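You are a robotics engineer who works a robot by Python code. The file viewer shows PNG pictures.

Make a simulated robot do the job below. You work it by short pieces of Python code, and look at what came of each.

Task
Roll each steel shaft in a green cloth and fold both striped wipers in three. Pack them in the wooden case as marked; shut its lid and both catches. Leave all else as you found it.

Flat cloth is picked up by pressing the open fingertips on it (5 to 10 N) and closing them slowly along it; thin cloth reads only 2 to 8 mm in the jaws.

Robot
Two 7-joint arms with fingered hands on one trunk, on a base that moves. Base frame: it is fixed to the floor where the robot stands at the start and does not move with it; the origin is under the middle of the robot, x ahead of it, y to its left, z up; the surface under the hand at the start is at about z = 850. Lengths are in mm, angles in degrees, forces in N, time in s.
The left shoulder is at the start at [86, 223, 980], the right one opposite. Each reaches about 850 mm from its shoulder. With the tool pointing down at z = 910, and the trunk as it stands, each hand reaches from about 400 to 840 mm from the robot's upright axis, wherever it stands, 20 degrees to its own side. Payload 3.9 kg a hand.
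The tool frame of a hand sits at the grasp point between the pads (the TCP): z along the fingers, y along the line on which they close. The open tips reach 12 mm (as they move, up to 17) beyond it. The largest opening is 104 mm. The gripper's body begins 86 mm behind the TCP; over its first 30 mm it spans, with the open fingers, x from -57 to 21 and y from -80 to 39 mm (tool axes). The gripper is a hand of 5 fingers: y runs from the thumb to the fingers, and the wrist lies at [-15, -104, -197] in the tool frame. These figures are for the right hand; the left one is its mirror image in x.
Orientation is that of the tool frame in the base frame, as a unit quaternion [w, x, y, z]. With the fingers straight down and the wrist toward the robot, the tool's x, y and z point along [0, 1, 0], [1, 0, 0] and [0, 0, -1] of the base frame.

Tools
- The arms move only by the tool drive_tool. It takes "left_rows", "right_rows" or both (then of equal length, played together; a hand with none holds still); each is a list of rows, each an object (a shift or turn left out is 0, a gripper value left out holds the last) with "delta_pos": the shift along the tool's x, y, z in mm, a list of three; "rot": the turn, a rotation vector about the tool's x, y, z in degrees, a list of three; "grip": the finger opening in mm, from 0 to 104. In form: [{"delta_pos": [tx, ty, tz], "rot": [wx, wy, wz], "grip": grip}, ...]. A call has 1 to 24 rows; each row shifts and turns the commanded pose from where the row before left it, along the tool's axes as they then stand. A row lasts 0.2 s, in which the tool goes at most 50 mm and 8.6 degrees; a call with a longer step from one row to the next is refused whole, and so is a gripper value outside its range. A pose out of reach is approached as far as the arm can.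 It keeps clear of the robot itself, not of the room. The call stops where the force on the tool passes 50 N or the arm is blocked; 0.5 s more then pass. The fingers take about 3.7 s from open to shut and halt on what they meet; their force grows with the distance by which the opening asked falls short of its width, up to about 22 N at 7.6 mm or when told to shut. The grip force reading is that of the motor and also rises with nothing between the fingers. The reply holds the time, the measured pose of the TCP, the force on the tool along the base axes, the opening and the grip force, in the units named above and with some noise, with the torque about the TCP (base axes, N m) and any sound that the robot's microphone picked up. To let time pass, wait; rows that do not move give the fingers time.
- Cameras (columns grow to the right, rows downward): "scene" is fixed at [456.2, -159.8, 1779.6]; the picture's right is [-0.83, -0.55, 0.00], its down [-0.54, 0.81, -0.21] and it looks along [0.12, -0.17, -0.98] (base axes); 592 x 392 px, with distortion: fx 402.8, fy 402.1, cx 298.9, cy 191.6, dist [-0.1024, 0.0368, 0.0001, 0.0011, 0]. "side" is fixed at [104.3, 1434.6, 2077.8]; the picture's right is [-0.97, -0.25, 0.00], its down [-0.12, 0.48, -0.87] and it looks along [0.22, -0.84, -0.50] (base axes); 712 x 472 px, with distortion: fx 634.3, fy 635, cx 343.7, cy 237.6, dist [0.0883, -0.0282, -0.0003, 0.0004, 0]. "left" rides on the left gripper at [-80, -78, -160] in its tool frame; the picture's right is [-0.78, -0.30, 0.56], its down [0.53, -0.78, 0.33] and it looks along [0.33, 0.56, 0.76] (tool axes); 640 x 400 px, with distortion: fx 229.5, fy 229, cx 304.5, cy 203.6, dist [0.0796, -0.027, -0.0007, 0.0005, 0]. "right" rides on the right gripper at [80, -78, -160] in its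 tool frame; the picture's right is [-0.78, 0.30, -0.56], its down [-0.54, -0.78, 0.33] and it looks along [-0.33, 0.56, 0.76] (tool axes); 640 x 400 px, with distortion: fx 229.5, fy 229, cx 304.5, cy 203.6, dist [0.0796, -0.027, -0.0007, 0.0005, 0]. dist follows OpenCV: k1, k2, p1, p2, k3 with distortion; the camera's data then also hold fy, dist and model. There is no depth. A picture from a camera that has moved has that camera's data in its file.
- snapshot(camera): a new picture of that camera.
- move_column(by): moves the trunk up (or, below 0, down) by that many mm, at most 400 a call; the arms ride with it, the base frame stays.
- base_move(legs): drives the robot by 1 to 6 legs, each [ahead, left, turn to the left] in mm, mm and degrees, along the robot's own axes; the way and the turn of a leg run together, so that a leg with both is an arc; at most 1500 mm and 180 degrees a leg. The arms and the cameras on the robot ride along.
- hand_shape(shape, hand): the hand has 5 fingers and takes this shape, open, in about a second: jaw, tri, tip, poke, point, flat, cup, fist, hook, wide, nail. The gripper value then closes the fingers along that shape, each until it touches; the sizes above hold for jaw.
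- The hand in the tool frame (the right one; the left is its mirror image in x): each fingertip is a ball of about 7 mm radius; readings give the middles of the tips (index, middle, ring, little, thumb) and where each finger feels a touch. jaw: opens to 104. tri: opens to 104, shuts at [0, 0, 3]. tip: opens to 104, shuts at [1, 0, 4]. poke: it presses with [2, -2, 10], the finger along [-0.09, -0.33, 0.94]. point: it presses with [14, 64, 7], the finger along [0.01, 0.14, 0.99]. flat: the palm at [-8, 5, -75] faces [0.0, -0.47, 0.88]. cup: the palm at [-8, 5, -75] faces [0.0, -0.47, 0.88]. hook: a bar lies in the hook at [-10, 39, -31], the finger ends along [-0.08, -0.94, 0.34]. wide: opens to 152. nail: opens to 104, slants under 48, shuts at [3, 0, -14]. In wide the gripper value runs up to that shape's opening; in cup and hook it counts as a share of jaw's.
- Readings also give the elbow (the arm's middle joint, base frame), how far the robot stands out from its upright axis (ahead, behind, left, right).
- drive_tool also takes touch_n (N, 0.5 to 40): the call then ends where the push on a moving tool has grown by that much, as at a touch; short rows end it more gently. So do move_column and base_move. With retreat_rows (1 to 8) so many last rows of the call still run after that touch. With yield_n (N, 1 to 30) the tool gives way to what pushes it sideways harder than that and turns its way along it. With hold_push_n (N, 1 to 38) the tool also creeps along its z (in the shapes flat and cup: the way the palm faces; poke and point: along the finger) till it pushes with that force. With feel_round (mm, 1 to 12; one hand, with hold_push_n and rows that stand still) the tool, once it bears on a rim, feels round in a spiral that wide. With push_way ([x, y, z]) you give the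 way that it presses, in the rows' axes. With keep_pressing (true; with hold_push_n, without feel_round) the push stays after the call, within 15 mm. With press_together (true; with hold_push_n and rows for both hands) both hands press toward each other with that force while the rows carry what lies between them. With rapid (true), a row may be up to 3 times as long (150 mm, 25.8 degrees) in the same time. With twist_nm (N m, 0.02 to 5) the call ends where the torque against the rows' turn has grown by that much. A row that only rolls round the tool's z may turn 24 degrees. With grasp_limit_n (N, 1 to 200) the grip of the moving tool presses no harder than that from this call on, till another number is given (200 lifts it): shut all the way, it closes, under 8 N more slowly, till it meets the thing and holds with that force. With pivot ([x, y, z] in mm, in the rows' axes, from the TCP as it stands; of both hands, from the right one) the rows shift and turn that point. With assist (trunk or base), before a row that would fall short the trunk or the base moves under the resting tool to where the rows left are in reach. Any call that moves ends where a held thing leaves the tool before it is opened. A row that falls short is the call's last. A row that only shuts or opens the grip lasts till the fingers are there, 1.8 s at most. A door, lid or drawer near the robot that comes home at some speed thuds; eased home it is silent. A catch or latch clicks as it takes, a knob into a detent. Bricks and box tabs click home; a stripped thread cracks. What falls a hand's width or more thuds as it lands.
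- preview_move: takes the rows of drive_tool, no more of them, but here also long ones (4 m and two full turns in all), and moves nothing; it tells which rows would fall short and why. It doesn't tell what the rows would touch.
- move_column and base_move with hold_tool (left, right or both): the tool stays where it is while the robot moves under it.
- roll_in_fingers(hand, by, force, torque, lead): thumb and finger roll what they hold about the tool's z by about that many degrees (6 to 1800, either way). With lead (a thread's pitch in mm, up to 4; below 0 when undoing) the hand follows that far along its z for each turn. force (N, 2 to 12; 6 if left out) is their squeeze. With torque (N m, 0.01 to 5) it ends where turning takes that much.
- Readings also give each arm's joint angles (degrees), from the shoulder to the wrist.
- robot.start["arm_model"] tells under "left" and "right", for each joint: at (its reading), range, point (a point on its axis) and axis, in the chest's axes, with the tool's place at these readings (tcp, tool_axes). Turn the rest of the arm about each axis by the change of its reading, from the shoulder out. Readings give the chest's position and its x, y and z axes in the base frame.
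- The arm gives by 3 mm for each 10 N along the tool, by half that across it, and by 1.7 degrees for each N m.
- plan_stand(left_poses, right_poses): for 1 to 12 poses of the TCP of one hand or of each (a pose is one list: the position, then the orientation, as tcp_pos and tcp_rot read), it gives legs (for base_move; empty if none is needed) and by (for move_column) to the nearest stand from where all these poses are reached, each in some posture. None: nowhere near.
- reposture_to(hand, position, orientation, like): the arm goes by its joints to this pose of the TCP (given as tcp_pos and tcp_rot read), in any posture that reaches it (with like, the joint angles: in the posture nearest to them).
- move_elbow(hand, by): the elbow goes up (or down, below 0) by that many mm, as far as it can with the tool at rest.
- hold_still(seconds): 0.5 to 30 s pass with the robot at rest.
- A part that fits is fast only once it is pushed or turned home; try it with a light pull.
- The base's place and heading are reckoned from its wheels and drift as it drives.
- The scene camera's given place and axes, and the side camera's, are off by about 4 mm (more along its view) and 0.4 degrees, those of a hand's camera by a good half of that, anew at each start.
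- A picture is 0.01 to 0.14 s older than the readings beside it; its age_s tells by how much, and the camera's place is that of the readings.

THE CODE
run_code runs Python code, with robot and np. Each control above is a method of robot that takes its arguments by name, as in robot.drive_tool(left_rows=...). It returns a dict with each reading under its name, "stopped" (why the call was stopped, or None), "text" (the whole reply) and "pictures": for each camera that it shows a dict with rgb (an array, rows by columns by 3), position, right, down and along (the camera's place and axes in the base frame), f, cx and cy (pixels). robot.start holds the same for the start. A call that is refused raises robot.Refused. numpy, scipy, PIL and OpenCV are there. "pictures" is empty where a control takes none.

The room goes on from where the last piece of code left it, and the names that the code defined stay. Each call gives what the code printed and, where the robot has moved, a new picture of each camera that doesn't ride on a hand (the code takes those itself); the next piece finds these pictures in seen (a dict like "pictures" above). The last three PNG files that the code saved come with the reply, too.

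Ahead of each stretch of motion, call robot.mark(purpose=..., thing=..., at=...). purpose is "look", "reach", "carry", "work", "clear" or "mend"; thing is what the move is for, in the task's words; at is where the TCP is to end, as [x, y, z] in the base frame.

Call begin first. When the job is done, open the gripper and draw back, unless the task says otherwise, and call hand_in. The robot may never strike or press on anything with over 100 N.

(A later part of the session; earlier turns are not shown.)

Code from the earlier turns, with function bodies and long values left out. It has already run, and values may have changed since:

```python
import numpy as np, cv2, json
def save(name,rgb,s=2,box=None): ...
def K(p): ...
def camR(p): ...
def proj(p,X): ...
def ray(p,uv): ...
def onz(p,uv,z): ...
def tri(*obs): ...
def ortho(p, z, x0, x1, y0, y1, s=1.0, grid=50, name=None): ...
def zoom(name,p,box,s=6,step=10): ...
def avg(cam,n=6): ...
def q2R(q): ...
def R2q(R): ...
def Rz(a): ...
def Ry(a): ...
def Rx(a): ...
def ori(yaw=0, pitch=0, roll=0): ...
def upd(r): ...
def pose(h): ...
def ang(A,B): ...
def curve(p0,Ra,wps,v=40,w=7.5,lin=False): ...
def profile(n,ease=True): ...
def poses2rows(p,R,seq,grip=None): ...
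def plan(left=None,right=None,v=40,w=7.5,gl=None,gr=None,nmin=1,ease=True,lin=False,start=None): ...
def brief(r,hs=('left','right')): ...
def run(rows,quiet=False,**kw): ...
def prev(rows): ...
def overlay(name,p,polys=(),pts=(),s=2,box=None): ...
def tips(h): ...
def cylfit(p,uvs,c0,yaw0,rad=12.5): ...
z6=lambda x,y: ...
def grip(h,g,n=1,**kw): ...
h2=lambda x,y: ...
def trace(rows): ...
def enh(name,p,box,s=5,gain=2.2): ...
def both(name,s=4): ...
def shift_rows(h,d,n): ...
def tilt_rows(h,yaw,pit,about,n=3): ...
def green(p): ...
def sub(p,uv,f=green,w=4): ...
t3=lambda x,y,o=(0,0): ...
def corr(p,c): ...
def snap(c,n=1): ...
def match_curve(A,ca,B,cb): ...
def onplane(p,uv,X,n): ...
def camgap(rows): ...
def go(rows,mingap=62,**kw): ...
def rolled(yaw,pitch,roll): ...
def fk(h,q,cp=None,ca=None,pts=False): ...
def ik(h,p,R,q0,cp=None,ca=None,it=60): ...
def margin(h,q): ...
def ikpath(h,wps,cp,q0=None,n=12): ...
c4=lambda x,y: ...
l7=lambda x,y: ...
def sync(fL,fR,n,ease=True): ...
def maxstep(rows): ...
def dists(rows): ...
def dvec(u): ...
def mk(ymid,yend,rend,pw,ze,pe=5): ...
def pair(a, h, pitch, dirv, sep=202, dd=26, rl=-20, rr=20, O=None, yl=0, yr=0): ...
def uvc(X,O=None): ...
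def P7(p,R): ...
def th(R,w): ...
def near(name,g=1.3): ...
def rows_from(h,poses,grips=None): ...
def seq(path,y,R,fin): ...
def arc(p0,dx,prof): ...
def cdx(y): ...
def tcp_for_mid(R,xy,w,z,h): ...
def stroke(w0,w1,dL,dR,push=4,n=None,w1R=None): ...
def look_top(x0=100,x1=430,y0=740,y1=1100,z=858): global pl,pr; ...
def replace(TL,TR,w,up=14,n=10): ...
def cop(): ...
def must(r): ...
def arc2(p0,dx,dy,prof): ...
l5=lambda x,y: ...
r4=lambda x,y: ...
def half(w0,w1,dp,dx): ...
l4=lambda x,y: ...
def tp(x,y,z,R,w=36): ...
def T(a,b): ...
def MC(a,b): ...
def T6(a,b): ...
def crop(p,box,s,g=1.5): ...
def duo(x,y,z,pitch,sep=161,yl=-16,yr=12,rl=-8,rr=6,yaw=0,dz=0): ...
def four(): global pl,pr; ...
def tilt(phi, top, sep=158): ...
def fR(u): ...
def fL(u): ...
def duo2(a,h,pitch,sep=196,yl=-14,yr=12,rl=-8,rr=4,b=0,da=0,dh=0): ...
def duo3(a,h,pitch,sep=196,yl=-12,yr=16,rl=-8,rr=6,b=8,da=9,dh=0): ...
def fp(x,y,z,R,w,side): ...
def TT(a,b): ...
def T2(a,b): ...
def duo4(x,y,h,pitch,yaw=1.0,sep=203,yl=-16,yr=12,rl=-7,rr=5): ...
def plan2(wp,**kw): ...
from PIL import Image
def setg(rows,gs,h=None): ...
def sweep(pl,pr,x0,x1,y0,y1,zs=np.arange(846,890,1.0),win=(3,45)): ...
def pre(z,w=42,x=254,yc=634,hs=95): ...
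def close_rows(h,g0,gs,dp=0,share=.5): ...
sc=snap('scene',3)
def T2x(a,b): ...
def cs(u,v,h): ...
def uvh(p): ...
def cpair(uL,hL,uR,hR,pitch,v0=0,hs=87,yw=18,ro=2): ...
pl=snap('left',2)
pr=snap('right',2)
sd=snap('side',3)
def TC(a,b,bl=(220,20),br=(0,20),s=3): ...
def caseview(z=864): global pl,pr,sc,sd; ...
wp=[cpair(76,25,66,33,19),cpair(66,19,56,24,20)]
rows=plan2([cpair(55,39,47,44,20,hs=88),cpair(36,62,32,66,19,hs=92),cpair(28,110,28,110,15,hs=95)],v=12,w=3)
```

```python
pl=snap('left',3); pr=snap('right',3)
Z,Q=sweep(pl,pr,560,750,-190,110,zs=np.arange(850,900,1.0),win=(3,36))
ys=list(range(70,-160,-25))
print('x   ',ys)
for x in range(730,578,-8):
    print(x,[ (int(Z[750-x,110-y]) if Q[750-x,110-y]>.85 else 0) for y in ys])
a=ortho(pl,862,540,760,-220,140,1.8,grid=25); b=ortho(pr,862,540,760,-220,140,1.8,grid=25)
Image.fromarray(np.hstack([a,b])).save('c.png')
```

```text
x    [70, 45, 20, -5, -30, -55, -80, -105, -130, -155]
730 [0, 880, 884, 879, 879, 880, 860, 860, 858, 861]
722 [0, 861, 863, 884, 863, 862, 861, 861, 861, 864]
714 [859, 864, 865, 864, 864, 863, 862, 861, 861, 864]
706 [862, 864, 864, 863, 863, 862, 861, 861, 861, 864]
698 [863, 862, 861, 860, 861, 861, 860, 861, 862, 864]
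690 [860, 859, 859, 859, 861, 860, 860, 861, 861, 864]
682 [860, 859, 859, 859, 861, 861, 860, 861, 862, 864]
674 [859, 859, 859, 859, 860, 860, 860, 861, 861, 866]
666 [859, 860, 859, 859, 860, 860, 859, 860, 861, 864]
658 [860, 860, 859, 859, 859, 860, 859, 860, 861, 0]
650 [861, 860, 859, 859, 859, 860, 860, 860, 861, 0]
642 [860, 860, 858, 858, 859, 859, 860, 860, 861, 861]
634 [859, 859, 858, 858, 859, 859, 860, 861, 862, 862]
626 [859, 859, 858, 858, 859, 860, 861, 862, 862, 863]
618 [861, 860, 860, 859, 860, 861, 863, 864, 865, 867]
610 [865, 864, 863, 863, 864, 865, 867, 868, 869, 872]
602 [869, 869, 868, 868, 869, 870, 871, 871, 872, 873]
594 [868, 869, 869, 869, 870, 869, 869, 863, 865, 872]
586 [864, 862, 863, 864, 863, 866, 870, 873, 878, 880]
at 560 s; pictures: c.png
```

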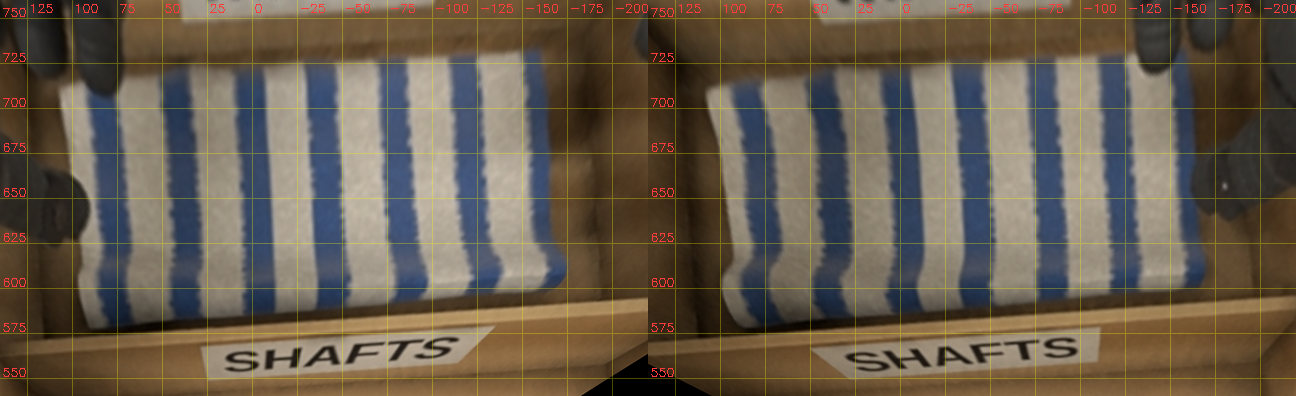

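```python
robot.mark(purpose='reach',thing='red striped wiper',at=[365,1000,968])
r=upd(robot.base_move(legs=[[-245,1035,-9]])); brief(r)
look_top(200,500,730,1110,z=858)
Z,Q=sweep(pl,pr,240,470,740,1090,zs=np.arange(846,885,1.0),win=(2,30))
ys=list(range(1020,790,-25))
print('x   ',ys)
for x in list(range(440,340,-10))+list(range(340,264,-4)):
    print(x,[ (int(Z[470-x,1090-y]) if Q[470-x,1090-y]>.85 else 0) for y in ys])
Image.fromarray(np.vstack([crop(pl,(240,110,640,400),3,1.2),crop(pr,(0,110,400,400),3,1.2)])).save('a.png')
```

```text
t 565.4 stopped: None base [-284.4, 978.5, -6.7] trunk [-153.0, 238.0]
  left [377.0, 983.0, 967.9] ypr [-24.3  15.2   2.5] F [0.2, 0.0, -0.3] T [-0.01, 0.02, 0.01] w 21.4 gf 0.0 j [ 115.   33.  -90.   93. -118.   62. -130.] el [102.0, 1321.0, 1092.0]
  right [357.4, 794.1, 968.7] ypr [12.  14.9 -2. ] F [0.6, 0.2, 0.0] T [-0.02, 0.06, 0.01] w 22.8 gf 0.2 j [ 95.  32. -60.  93.  53. -75.  35.] el [20.0, 557.0, 1003.0]
x    [1020, 995, 970, 945, 920, 895, 870, 845, 820, 795]
440 [0, 0, 0, 0, 0, 0, 0, 0, 0, 0]
430 [0, 0, 848, 0, 0, 0, 0, 0, 0, 0]
420 [866, 863, 860, 0, 856, 0, 0, 0, 0, 0]
410 [866, 865, 865, 864, 866, 865, 862, 856, 0, 850]
400 [855, 860, 862, 864, 863, 863, 863, 869, 860, 859]
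390 [850, 850, 851, 853, 855, 857, 857, 860, 863, 861]
380 [850, 850, 850, 850, 850, 850, 852, 853, 864, 862]
370 [850, 849, 849, 849, 850, 850, 851, 850, 852, 857]
360 [851, 850, 849, 849, 850, 850, 850, 850, 851, 853]
350 [852, 850, 850, 849, 850, 850, 851, 852, 852, 853]
340 [0, 851, 852, 849, 849, 850, 850, 852, 853, 853]
336 [0, 853, 851, 849, 850, 850, 850, 851, 851, 854]
332 [0, 853, 853, 850, 850, 849, 851, 852, 851, 853]
328 [0, 854, 853, 850, 850, 850, 851, 852, 852, 854]
324 [0, 857, 854, 850, 850, 849, 849, 849, 851, 854]
320 [0, 859, 856, 851, 850, 850, 851, 851, 851, 854]
316 [0, 863, 858, 852, 851, 852, 851, 851, 851, 854]
312 [0, 882, 861, 854, 851, 851, 852, 852, 852, 855]
308 [0, 0, 864, 856, 853, 852, 852, 853, 851, 855]
304 [0, 0, 0, 857, 854, 853, 852, 852, 853, 854]
300 [0, 0, 0, 860, 856, 854, 853, 853, 852, 854]
296 [0, 0, 0, 861, 858, 857, 854, 855, 855, 855]
292 [0, 0, 0, 862, 860, 858, 856, 856, 855, 853]
288 [0, 0, 859, 862, 861, 860, 858, 858, 858, 857]
284 [0, 0, 0, 857, 862, 861, 860, 860, 858, 0]
280 [0, 0, 0, 0, 862, 863, 862, 862, 862, 0]
276 [0, 0, 0, 0, 869, 0, 862, 864, 863, 0]
272 [0, 0, 0, 0, 0, 0, 0, 865, 865, 0]
268 [0, 0, 0, 0, 0, 0, 0, 871, 0, 0]
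at 565 s; pictures: scene, side, c.png, a.png
```

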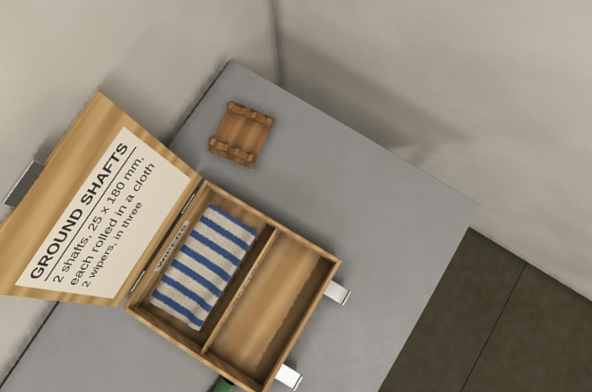

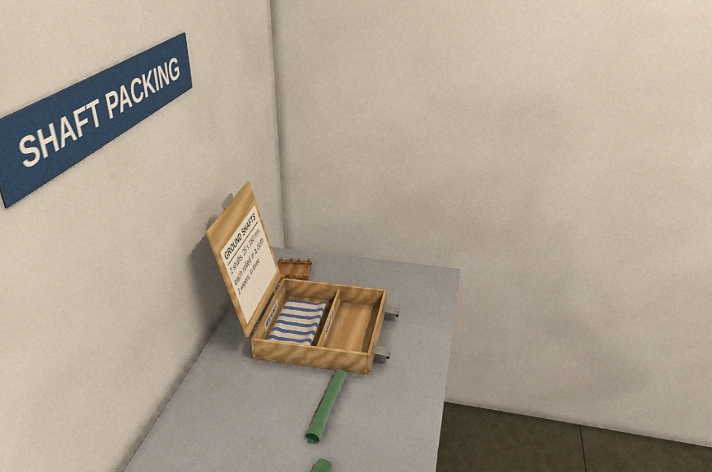

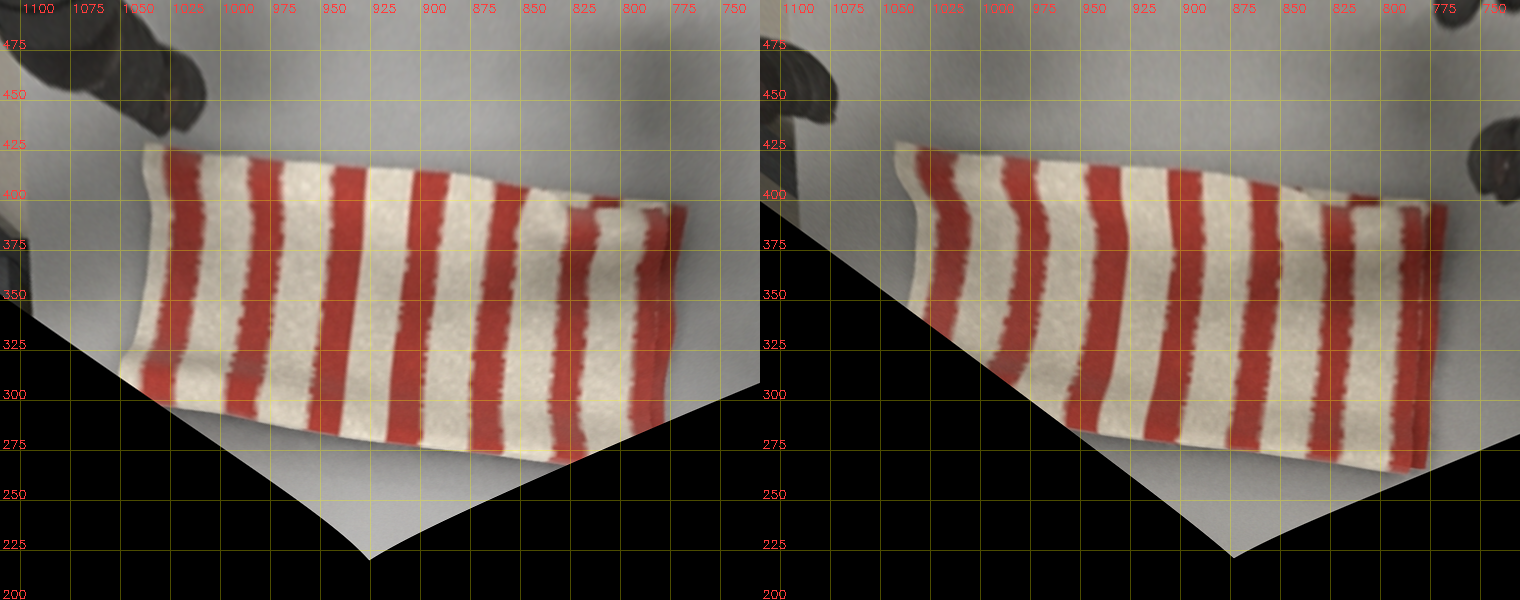

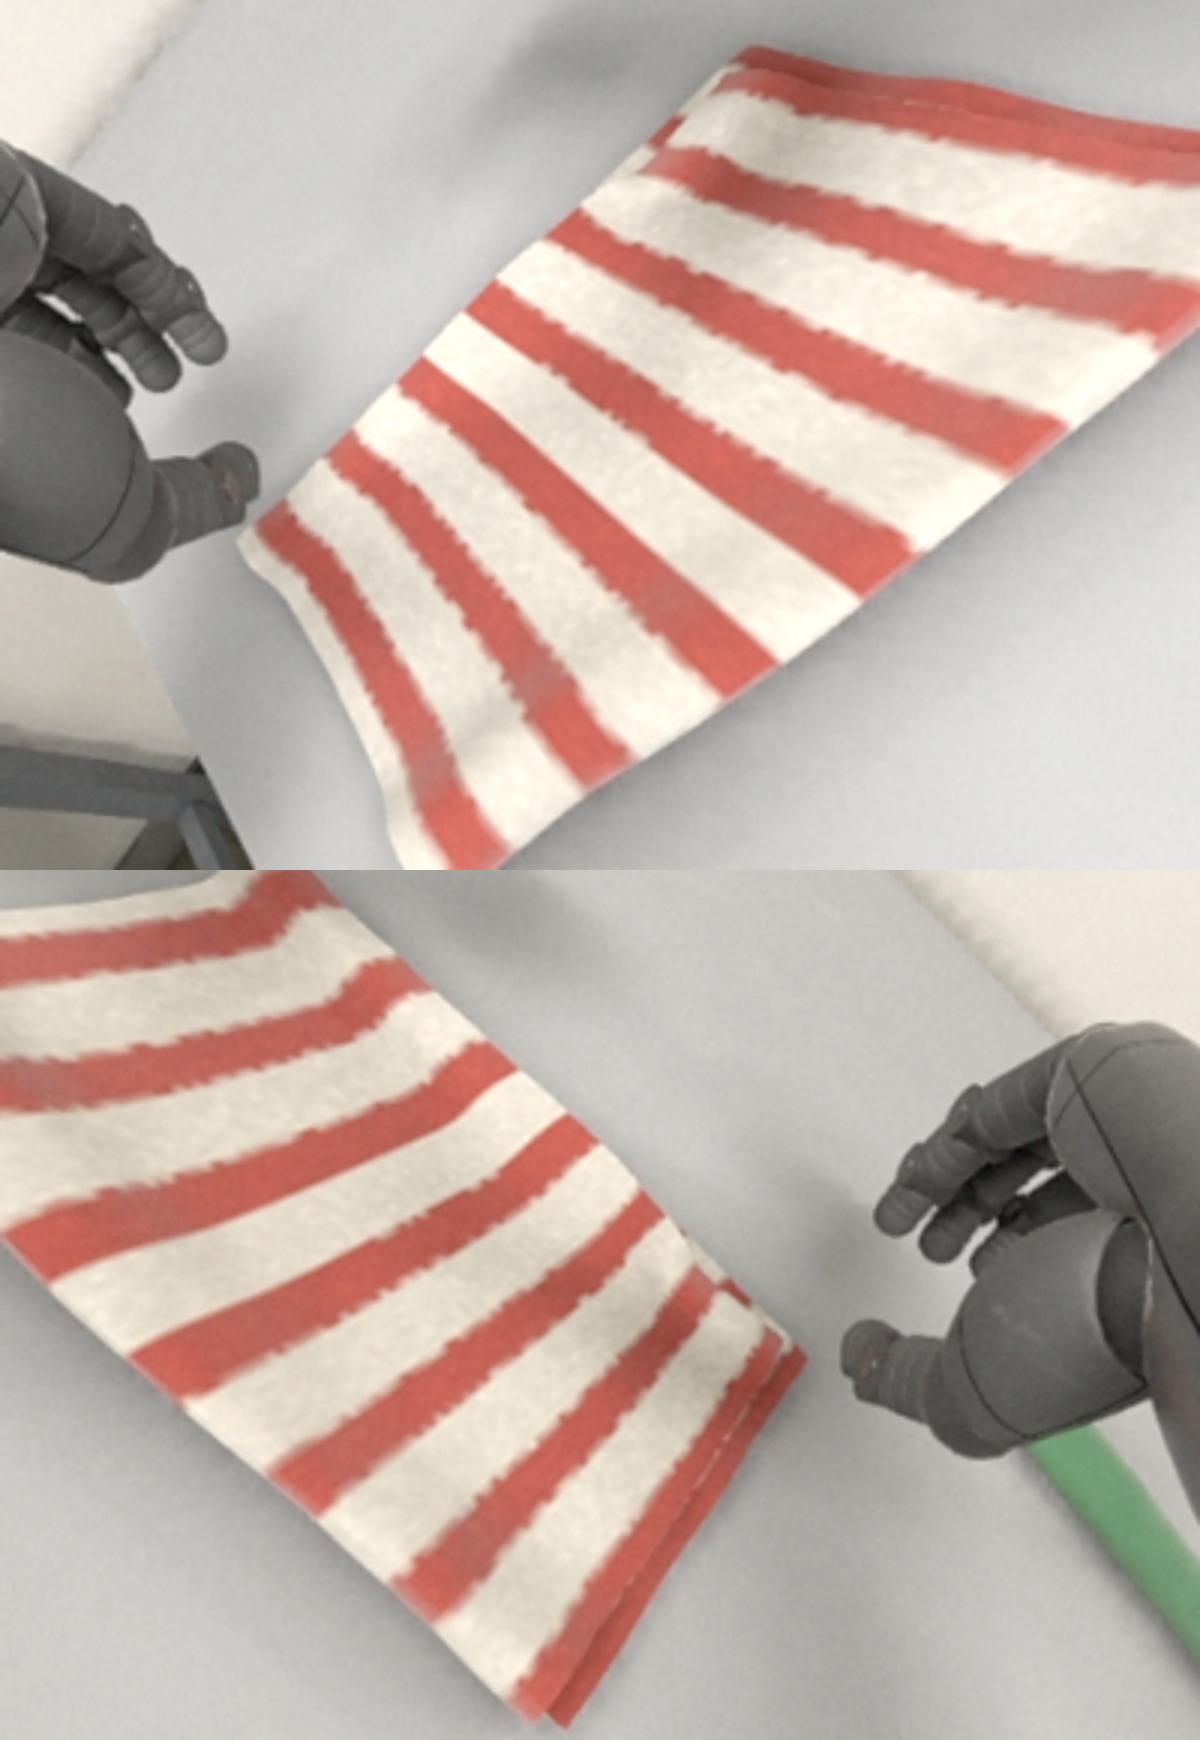

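```python
E0=np.array([280,912,0.]); EY=-7.5
def es(u,v,z): return E0+Rz(EY)@np.array([u,v,0])+[0,0,z]
def euv(p): return np.round(Rz(-EY)@(np.array(p,float)-E0),1)
def epair(u,z,pitch,w,hs=90,uR=None,yw=18): return tp(*es(u,hs,z),ori(EY-yw,pitch,0),w),tp(*es(u if uR is None else uR,-hs,z),ori(EY+yw,pitch,0),w)
wp=[epair(-6,900,22,41),epair(-15,862,25,41)]
rows=plan2(wp,v=22,w=4,gl=41,gr=41)
print(camgap(rows))
robot.mark(purpose='reach',thing='red striped wiper',at=[float(x) for x in wp[-1][0][0]])
r=must(go(rows))
four()
Image.fromarray(np.vstack([crop(pl,(260,60,600,320),3,1.2),crop(pr,(10,60,350,320),3,1.2)])).save('b.png')
Z,Q=sweep(pl,pr,240,470,740,1090,zs=np.arange(846,885,1.0),win=(2,24))
ys=list(range(1000,810,-20))
print('x   ',ys)
for x in list(range(328,258,-3)):
    print(x,[ (int(Z[470-x,1090-y]) if Q[470-x,1090-y]>.85 else 0) for y in ys])
```

```text
[96, 94, 91, 90, 91, 93, 95, 97, 97]
t 567.6 stopped: None base [-284.4, 978.5, -6.7] trunk [-153.0, 238.0]
  left [299.2, 993.2, 876.3] ypr [-25.5  24.8  -0.3] F [0.6, 0.1, -0.1] T [0.0, 0.05, -0.01] w 40.7 gf 0.0 j [ 101.   45.  -92.  119. -149.   59. -106.] el [78.0, 1380.0, 1023.0]
  right [277.6, 829.5, 876.1] ypr [10.4 25.   0.1] F [0.5, 0.3, 0.4] T [-0.04, 0.07, -0.01] w 38.4 gf 0.0 j [ 78.  41. -64. 120.  27. -71.  58.] el [-28.0, 522.0, 929.0]
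   | left joints allow a turn about the tool's z of: [40.0, -350.0]
   | right joints allow a turn about the tool's z of: [110.0, -220.0]
x    [1000, 980, 960, 940, 920, 900, 880, 860, 840, 820]
328 [0, 857, 853, 853, 852, 852, 852, 853, 853, 853]
325 [0, 858, 854, 853, 852, 852, 852, 853, 854, 853]
322 [0, 860, 855, 853, 852, 852, 852, 853, 854, 853]
319 [0, 862, 856, 854, 853, 853, 853, 853, 854, 854]
316 [0, 863, 858, 855, 853, 853, 853, 853, 854, 854]
313 [867, 865, 860, 856, 854, 854, 853, 853, 854, 854]
310 [869, 867, 862, 857, 855, 854, 854, 854, 854, 854]
307 [869, 868, 862, 859, 857, 855, 854, 854, 854, 854]
304 [869, 868, 864, 861, 858, 856, 855, 855, 855, 854]
301 [867, 868, 864, 862, 859, 858, 856, 856, 855, 855]
298 [863, 866, 865, 863, 861, 859, 857, 857, 856, 856]
295 [863, 863, 865, 864, 862, 860, 858, 858, 858, 857]
292 [862, 860, 865, 864, 863, 862, 860, 859, 859, 859]
289 [0, 0, 863, 864, 864, 863, 861, 861, 861, 860]
286 [0, 0, 861, 862, 864, 864, 862, 862, 863, 862]
283 [0, 0, 864, 863, 864, 864, 864, 864, 864, 863]
280 [0, 0, 0, 0, 862, 862, 864, 865, 866, 864]
277 [0, 0, 0, 0, 859, 863, 862, 865, 866, 866]
274 [0, 0, 0, 0, 0, 0, 862, 863, 867, 866]
271 [0, 0, 0, 0, 0, 0, 860, 865, 864, 866]
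268 [0, 0, 873, 0, 0, 0, 863, 0, 859, 862]
265 [0, 0, 0, 0, 0, 0, 0, 0, 861, 863]
262 [0, 0, 878, 0, 0, 0, 0, 0, 0, 0]
259 [0, 0, 0, 0, 0, 0, 0, 0, 0, 0]
at 568 s; pictures: scene, side, a.png, b.png
```

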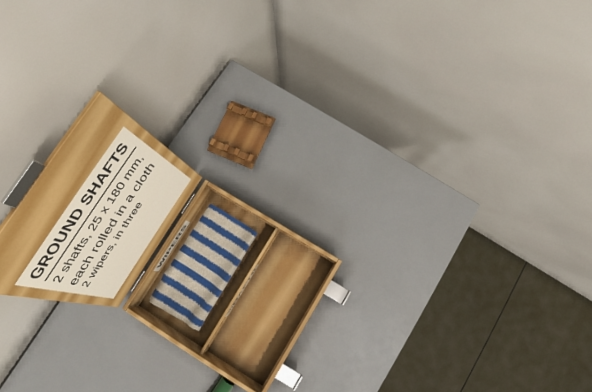

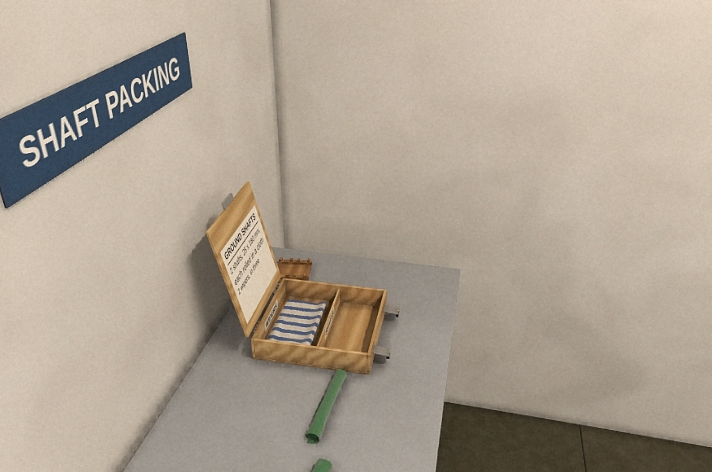

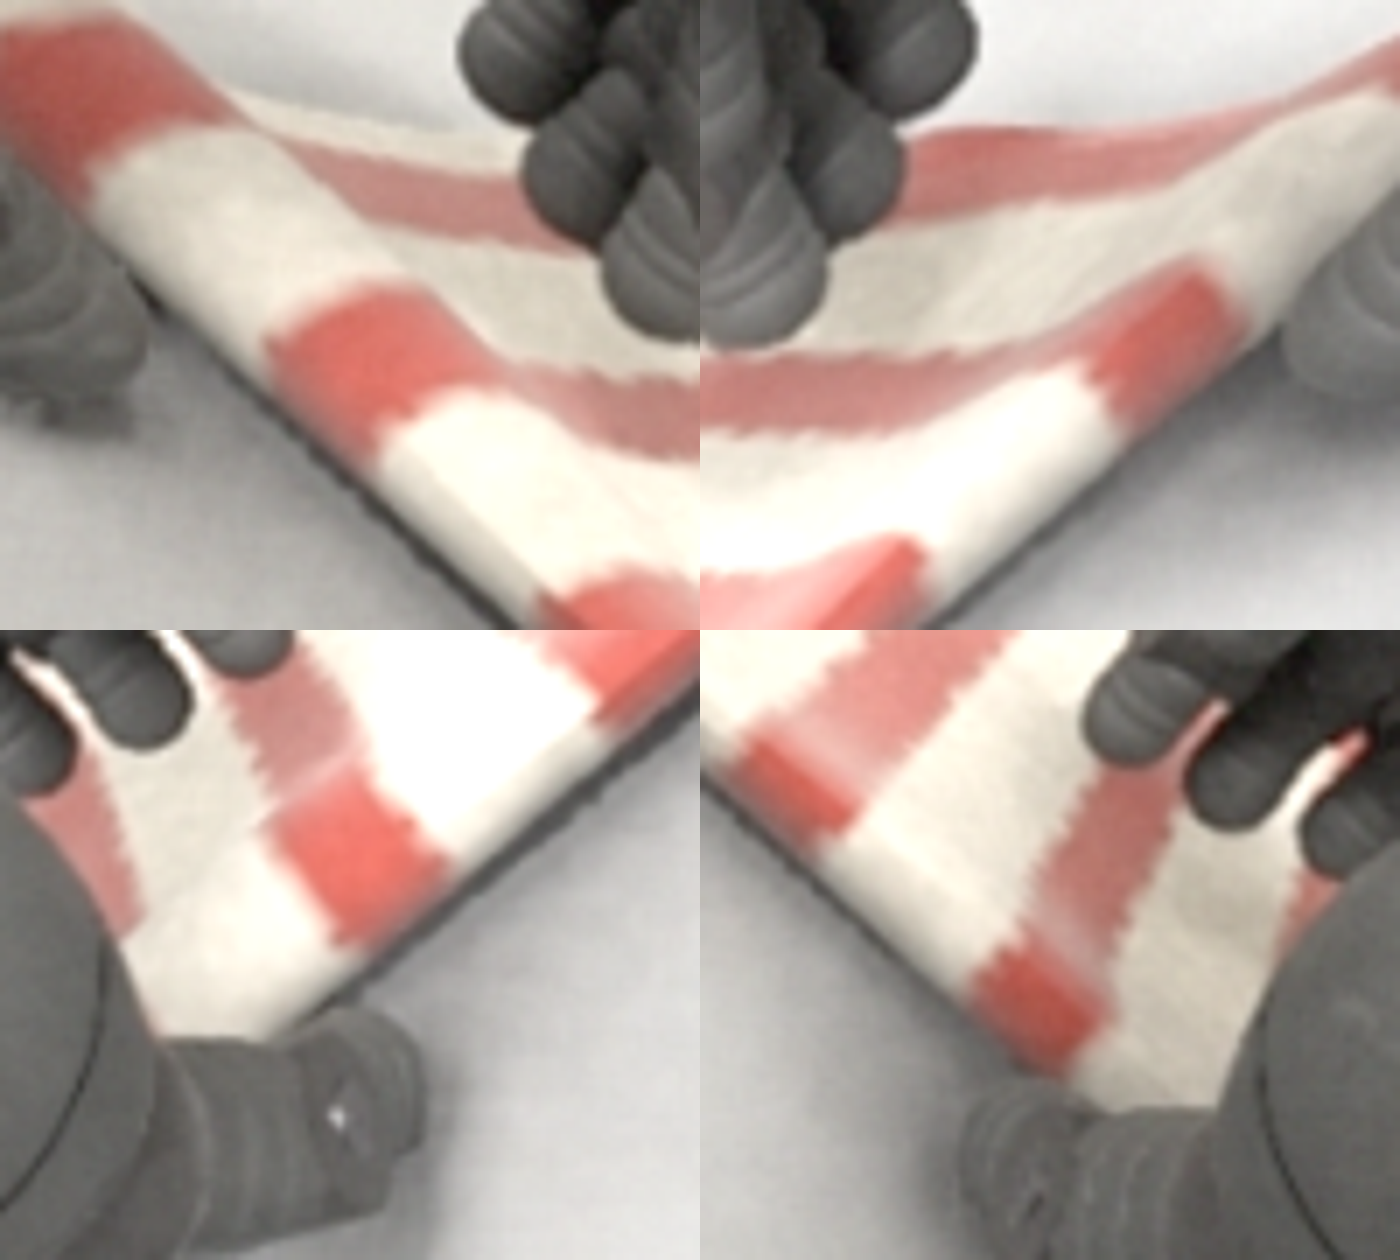

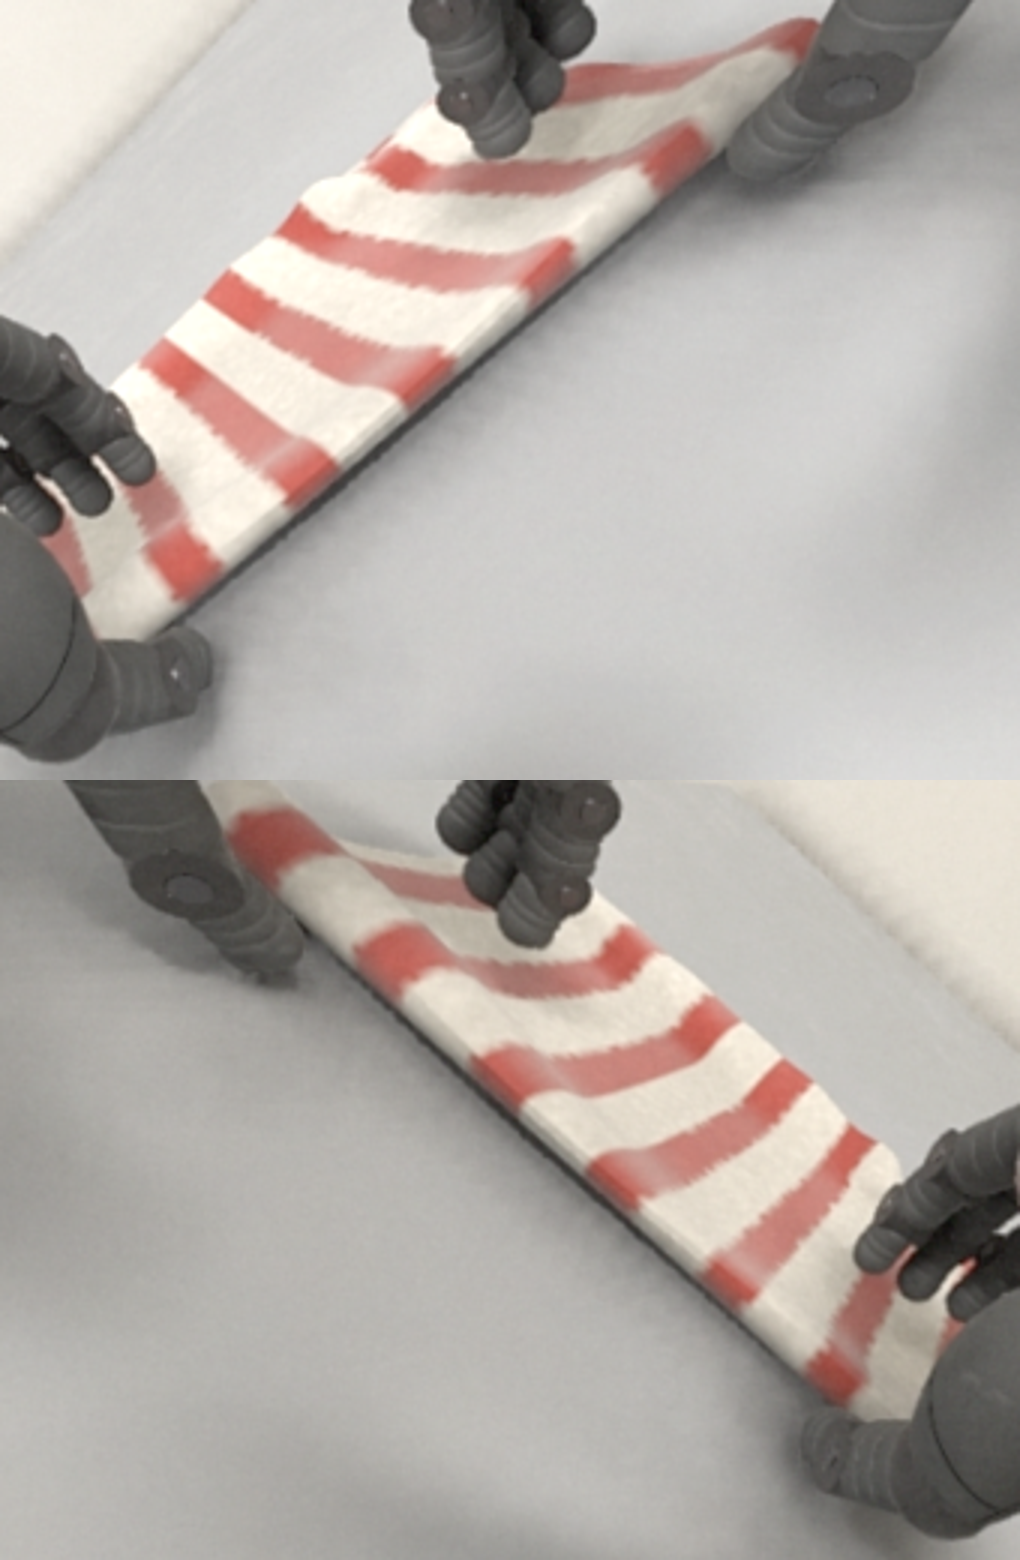

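```python
wp=[epair(-11,860.4,27,41),epair(12,860.4,28,41,uR=10)]
rows=plan2(wp,v=7,w=3,lin=True)
robot.mark(purpose='reach',thing='red striped wiper',at=[float(x) for x in wp[-1][0][0]])
r=must(go(rows))
four()
Image.fromarray(np.vstack([crop(pl,(260,60,600,320),3,1.2),crop(pr,(10,60,350,320),3,1.2)])).save('b.png')
```

```text
t 569.7 stopped: None base [-284.4, 978.5, -6.7] trunk [-153.0, 238.0]
  left [325.0, 988.8, 875.7] ypr [-25.7  28.3   0.4] F [0.0, 0.4, 0.8] T [-0.05, 0.04, -0.04] w 41.4 gf 0.1 j [  99.   44.  -92.  115. -154.   56. -105.] el [82.0, 1374.0, 1014.0]
  right [302.0, 826.2, 876.0] ypr [10.5 27.9 -0.3] F [0.5, 0.4, 0.6] T [-0.01, 0.03, -0.01] w 39.8 gf 0.0 j [ 77.  40. -64. 116.  24. -66.  57.] el [-26.0, 526.0, 924.0]
   | left_touch: [-, -, -, -, [-3.2, -31.6, 12.0]]
   | right_touch: [-, -, -, -, [4.5, -32.6, 11.8]]
   | left joints allow a turn about the tool's z of: [40.0, -350.0]
   | right joints allow a turn about the tool's z of: [120.0, -220.0]
at 570 s; pictures: scene, side, a.png, b.png
```

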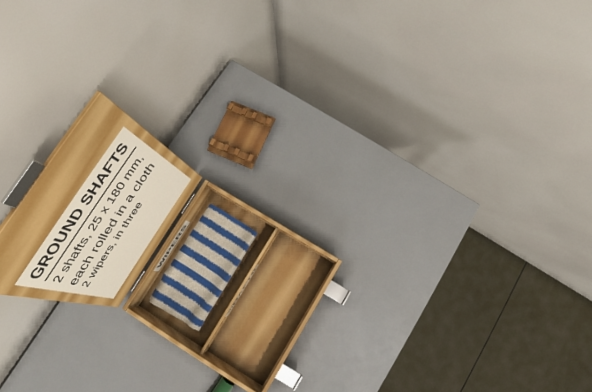

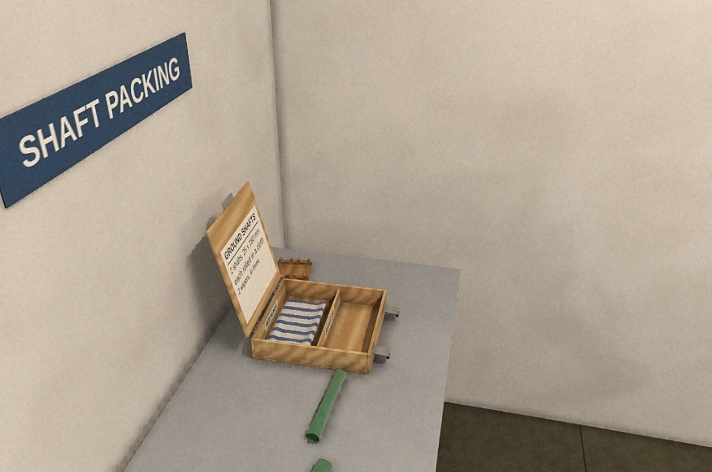

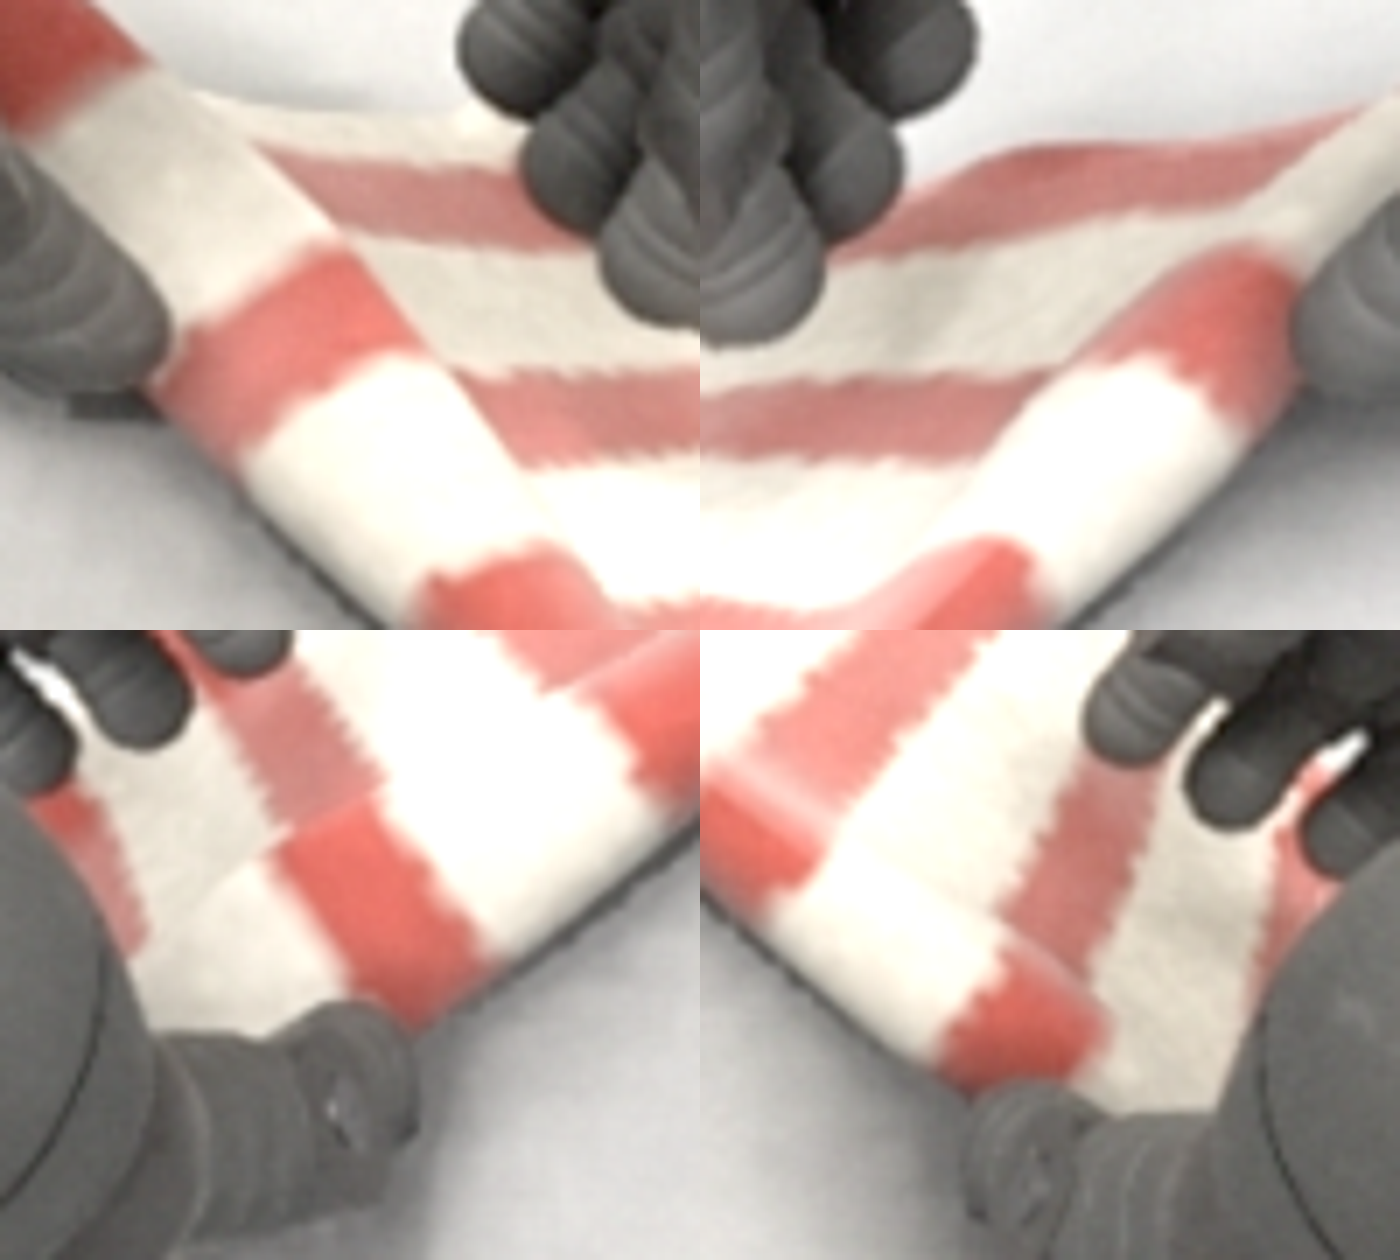

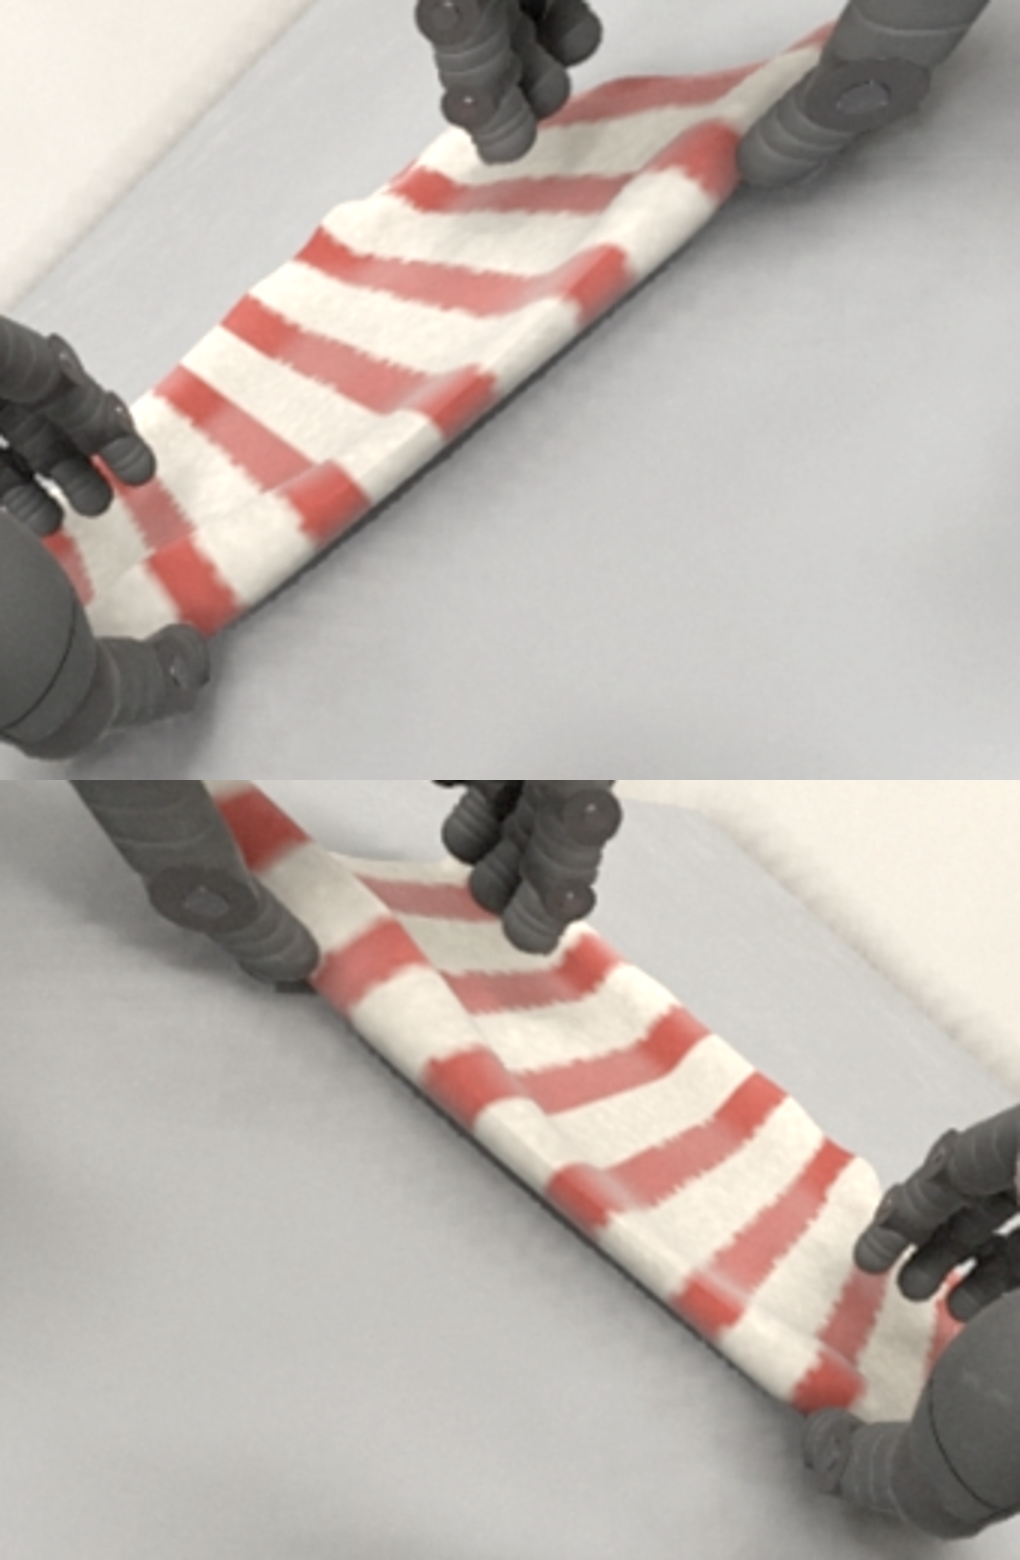

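```python
Z,Q=sweep(pl,pr,240,470,740,1090,zs=np.arange(846,890,1.0),win=(2,24))
ys=list(range(1000,810,-20))
print('x   ',ys)
for x in list(range(440,384,-6))+list(range(360,274,-3)):
    print(x,[ (int(Z[470-x,1090-y]) if Q[470-x,1090-y]>.85 else 0) for y in ys])
look_top(230,480,730,1110,z=860)
print(tips('left').round(),tips('right').round())
```

```text
x    [1000, 980, 960, 940, 920, 900, 880, 860, 840, 820]
440 [0, 0, 0, 0, 0, 0, 0, 0, 0, 0]
434 [0, 0, 0, 0, 0, 865, 0, 861, 0, 0]
428 [0, 0, 0, 0, 866, 867, 867, 0, 0, 0]
422 [0, 0, 0, 868, 868, 869, 869, 0, 0, 0]
416 [0, 0, 0, 867, 867, 867, 868, 871, 866, 0]
410 [0, 0, 0, 865, 865, 864, 865, 871, 870, 0]
404 [853, 851, 0, 859, 860, 860, 861, 862, 860, 0]
398 [853, 852, 853, 854, 854, 855, 856, 857, 857, 0]
392 [852, 853, 853, 852, 853, 853, 854, 854, 855, 0]
386 [853, 853, 853, 852, 852, 852, 853, 853, 853, 847]
360 [0, 849, 852, 852, 852, 852, 853, 853, 854, 854]
357 [0, 851, 852, 852, 852, 852, 852, 853, 854, 854]
354 [0, 0, 852, 852, 852, 852, 852, 853, 854, 854]
351 [0, 0, 852, 852, 852, 852, 852, 853, 854, 854]
348 [0, 0, 852, 852, 852, 852, 852, 853, 854, 854]
345 [0, 0, 852, 852, 852, 852, 852, 853, 854, 854]
342 [0, 0, 852, 852, 852, 852, 852, 853, 854, 854]
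339 [0, 0, 853, 852, 852, 852, 852, 853, 854, 854]
336 [0, 0, 854, 853, 852, 852, 852, 852, 853, 853]
333 [0, 0, 889, 853, 852, 852, 852, 852, 854, 854]
330 [0, 889, 889, 889, 852, 852, 889, 852, 853, 854]
327 [873, 889, 889, 889, 888, 852, 852, 852, 853, 854]
324 [874, 889, 889, 889, 888, 889, 852, 852, 853, 853]
321 [872, 870, 889, 889, 888, 888, 852, 853, 853, 853]
318 [866, 870, 889, 889, 888, 888, 853, 853, 854, 854]
315 [862, 867, 889, 889, 888, 888, 854, 854, 855, 0]
312 [858, 863, 889, 889, 888, 889, 888, 888, 887, 0]
309 [855, 855, 889, 889, 888, 889, 888, 888, 888, 0]
306 [856, 856, 867, 866, 888, 888, 888, 888, 889, 0]
303 [0, 0, 866, 866, 888, 887, 888, 889, 889, 0]
300 [0, 0, 858, 866, 865, 888, 888, 889, 0, 866]
297 [0, 0, 860, 863, 865, 888, 888, 864, 867, 867]
294 [0, 0, 0, 888, 865, 888, 865, 889, 867, 868]
291 [0, 0, 0, 889, 887, 863, 865, 866, 867, 869]
288 [0, 0, 0, 0, 887, 888, 863, 865, 867, 868]
285 [0, 0, 0, 0, 887, 888, 858, 889, 863, 866]
282 [0, 0, 0, 0, 888, 888, 888, 889, 889, 860]
279 [0, 0, 0, 0, 888, 888, 888, 888, 889, 888]
276 [0, 0, 0, 0, 0, 888, 888, 888, 889, 0]
[[ 347.  972.  885.]
 [ 353.  986.  885.]
 [ 359. 1003.  889.]
 [ 361. 1019.  901.]
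 [ 304.  999.  860.]] [[326. 836. 884.]
 [330. 820. 886.]
 [331. 803. 889.]
 [329. 787. 902.]
 [279. 822. 861.]]
at 570 s; pictures: c.png
```

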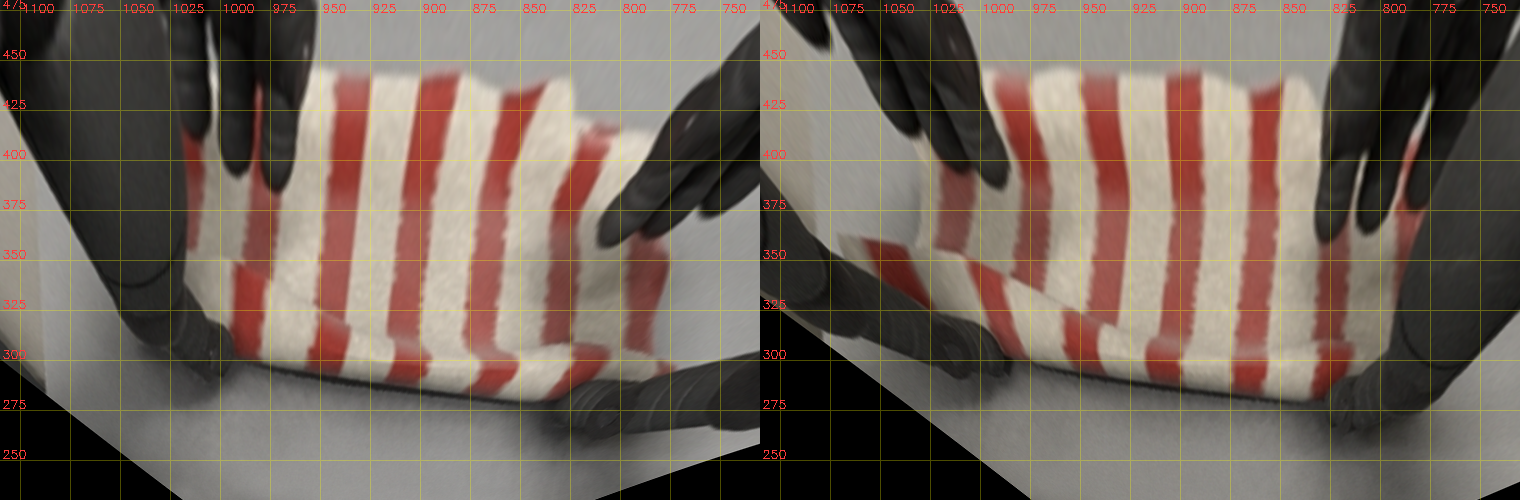

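```python
robot.mark(purpose='reach',thing='red striped wiper',at=[312,828,863])
RRr=ori(EY+18,4.5,0)
rows=plan(left=[tp(291,999,862,ori(EY-18,26,0),41)],right=[tp(277,822,860.2,RRr,31)],v=8,w=4,gr=31,nmin=5)
print(camgap(rows))
r=must(go(rows))
print(tips('right').round(1))
gs=[31,27,23,19,15,11,6,0,0]
rows={'right_rows':close_rows('right',31,gs,0,share=.3)}; rows['right_rows'][0].pop('grip')
r=go(rows,hold_push_n=3.5,grasp_limit_n=10)
print(tips('right').round(1))
four()
Image.fromarray(np.vstack([crop(pl,(260,60,600,320),3,1.2),crop(pr,(10,60,350,320),3,1.2)])).save('b.png')
```

```text
[98, 97, 96, 96, 97, 100, 102, 103]
t 572.1 stopped: None base [-284.4, 978.5, -6.7] trunk [-153.0, 238.0]
  left [314.3, 987.6, 875.9] ypr [-25.2  26.   -0.5] F [0.4, -0.1, -0.4] T [-0.01, 0.0, 0.01] w 41.4 gf 0.1 j [ 100.   43.  -92.  116. -151.   57. -106.] el [82.0, 1373.0, 1019.0]
  right [300.0, 826.3, 864.3] ypr [10.6  4.4  0.2] F [1.0, 0.5, 1.7] T [-0.02, 0.13, 0.01] w 30.6 gf 0.0 j [ 87.  33. -65. 102.  51. -79.  45.] el [13.0, 556.0, 962.0]
   | right_touch: [-, -, -, -, [3.4, -26.9, 11.5]]
   | left joints allow a turn about the tool's z of: [40.0, -320.0]
   | right joints allow a turn about the tool's z of: [150.0, -130.0]
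[[321.  836.9 861.6]
 [325.3 819.5 862.6]
 [328.3 803.  865.6]
 [332.1 788.3 879.1]
 [277.8 823.2 859.9]]
t 574.5 stopped: None base [-284.4, 978.5, -6.7] trunk [-153.0, 238.0]
  right [309.3, 828.2, 862.5] ypr [10.6  4.6  0.1] F [-0.1, 0.3, 3.9] T [-0.02, 0.03, 0.02] w 12.2 gf 10.2 j [ 87.  32. -65.  99.  51. -78.  44.] el [17.0, 561.0, 961.0]
   | right joints allow a turn about the tool's z of: [150.0, -130.0]
[[318.6 836.  860.2]
 [323.1 819.5 860.5]
 [322.4 801.9 862. ]
 [327.1 788.2 876.4]
 [301.9 829.2 860.6]]
at 574 s; pictures: scene, side, a.png, b.png
```

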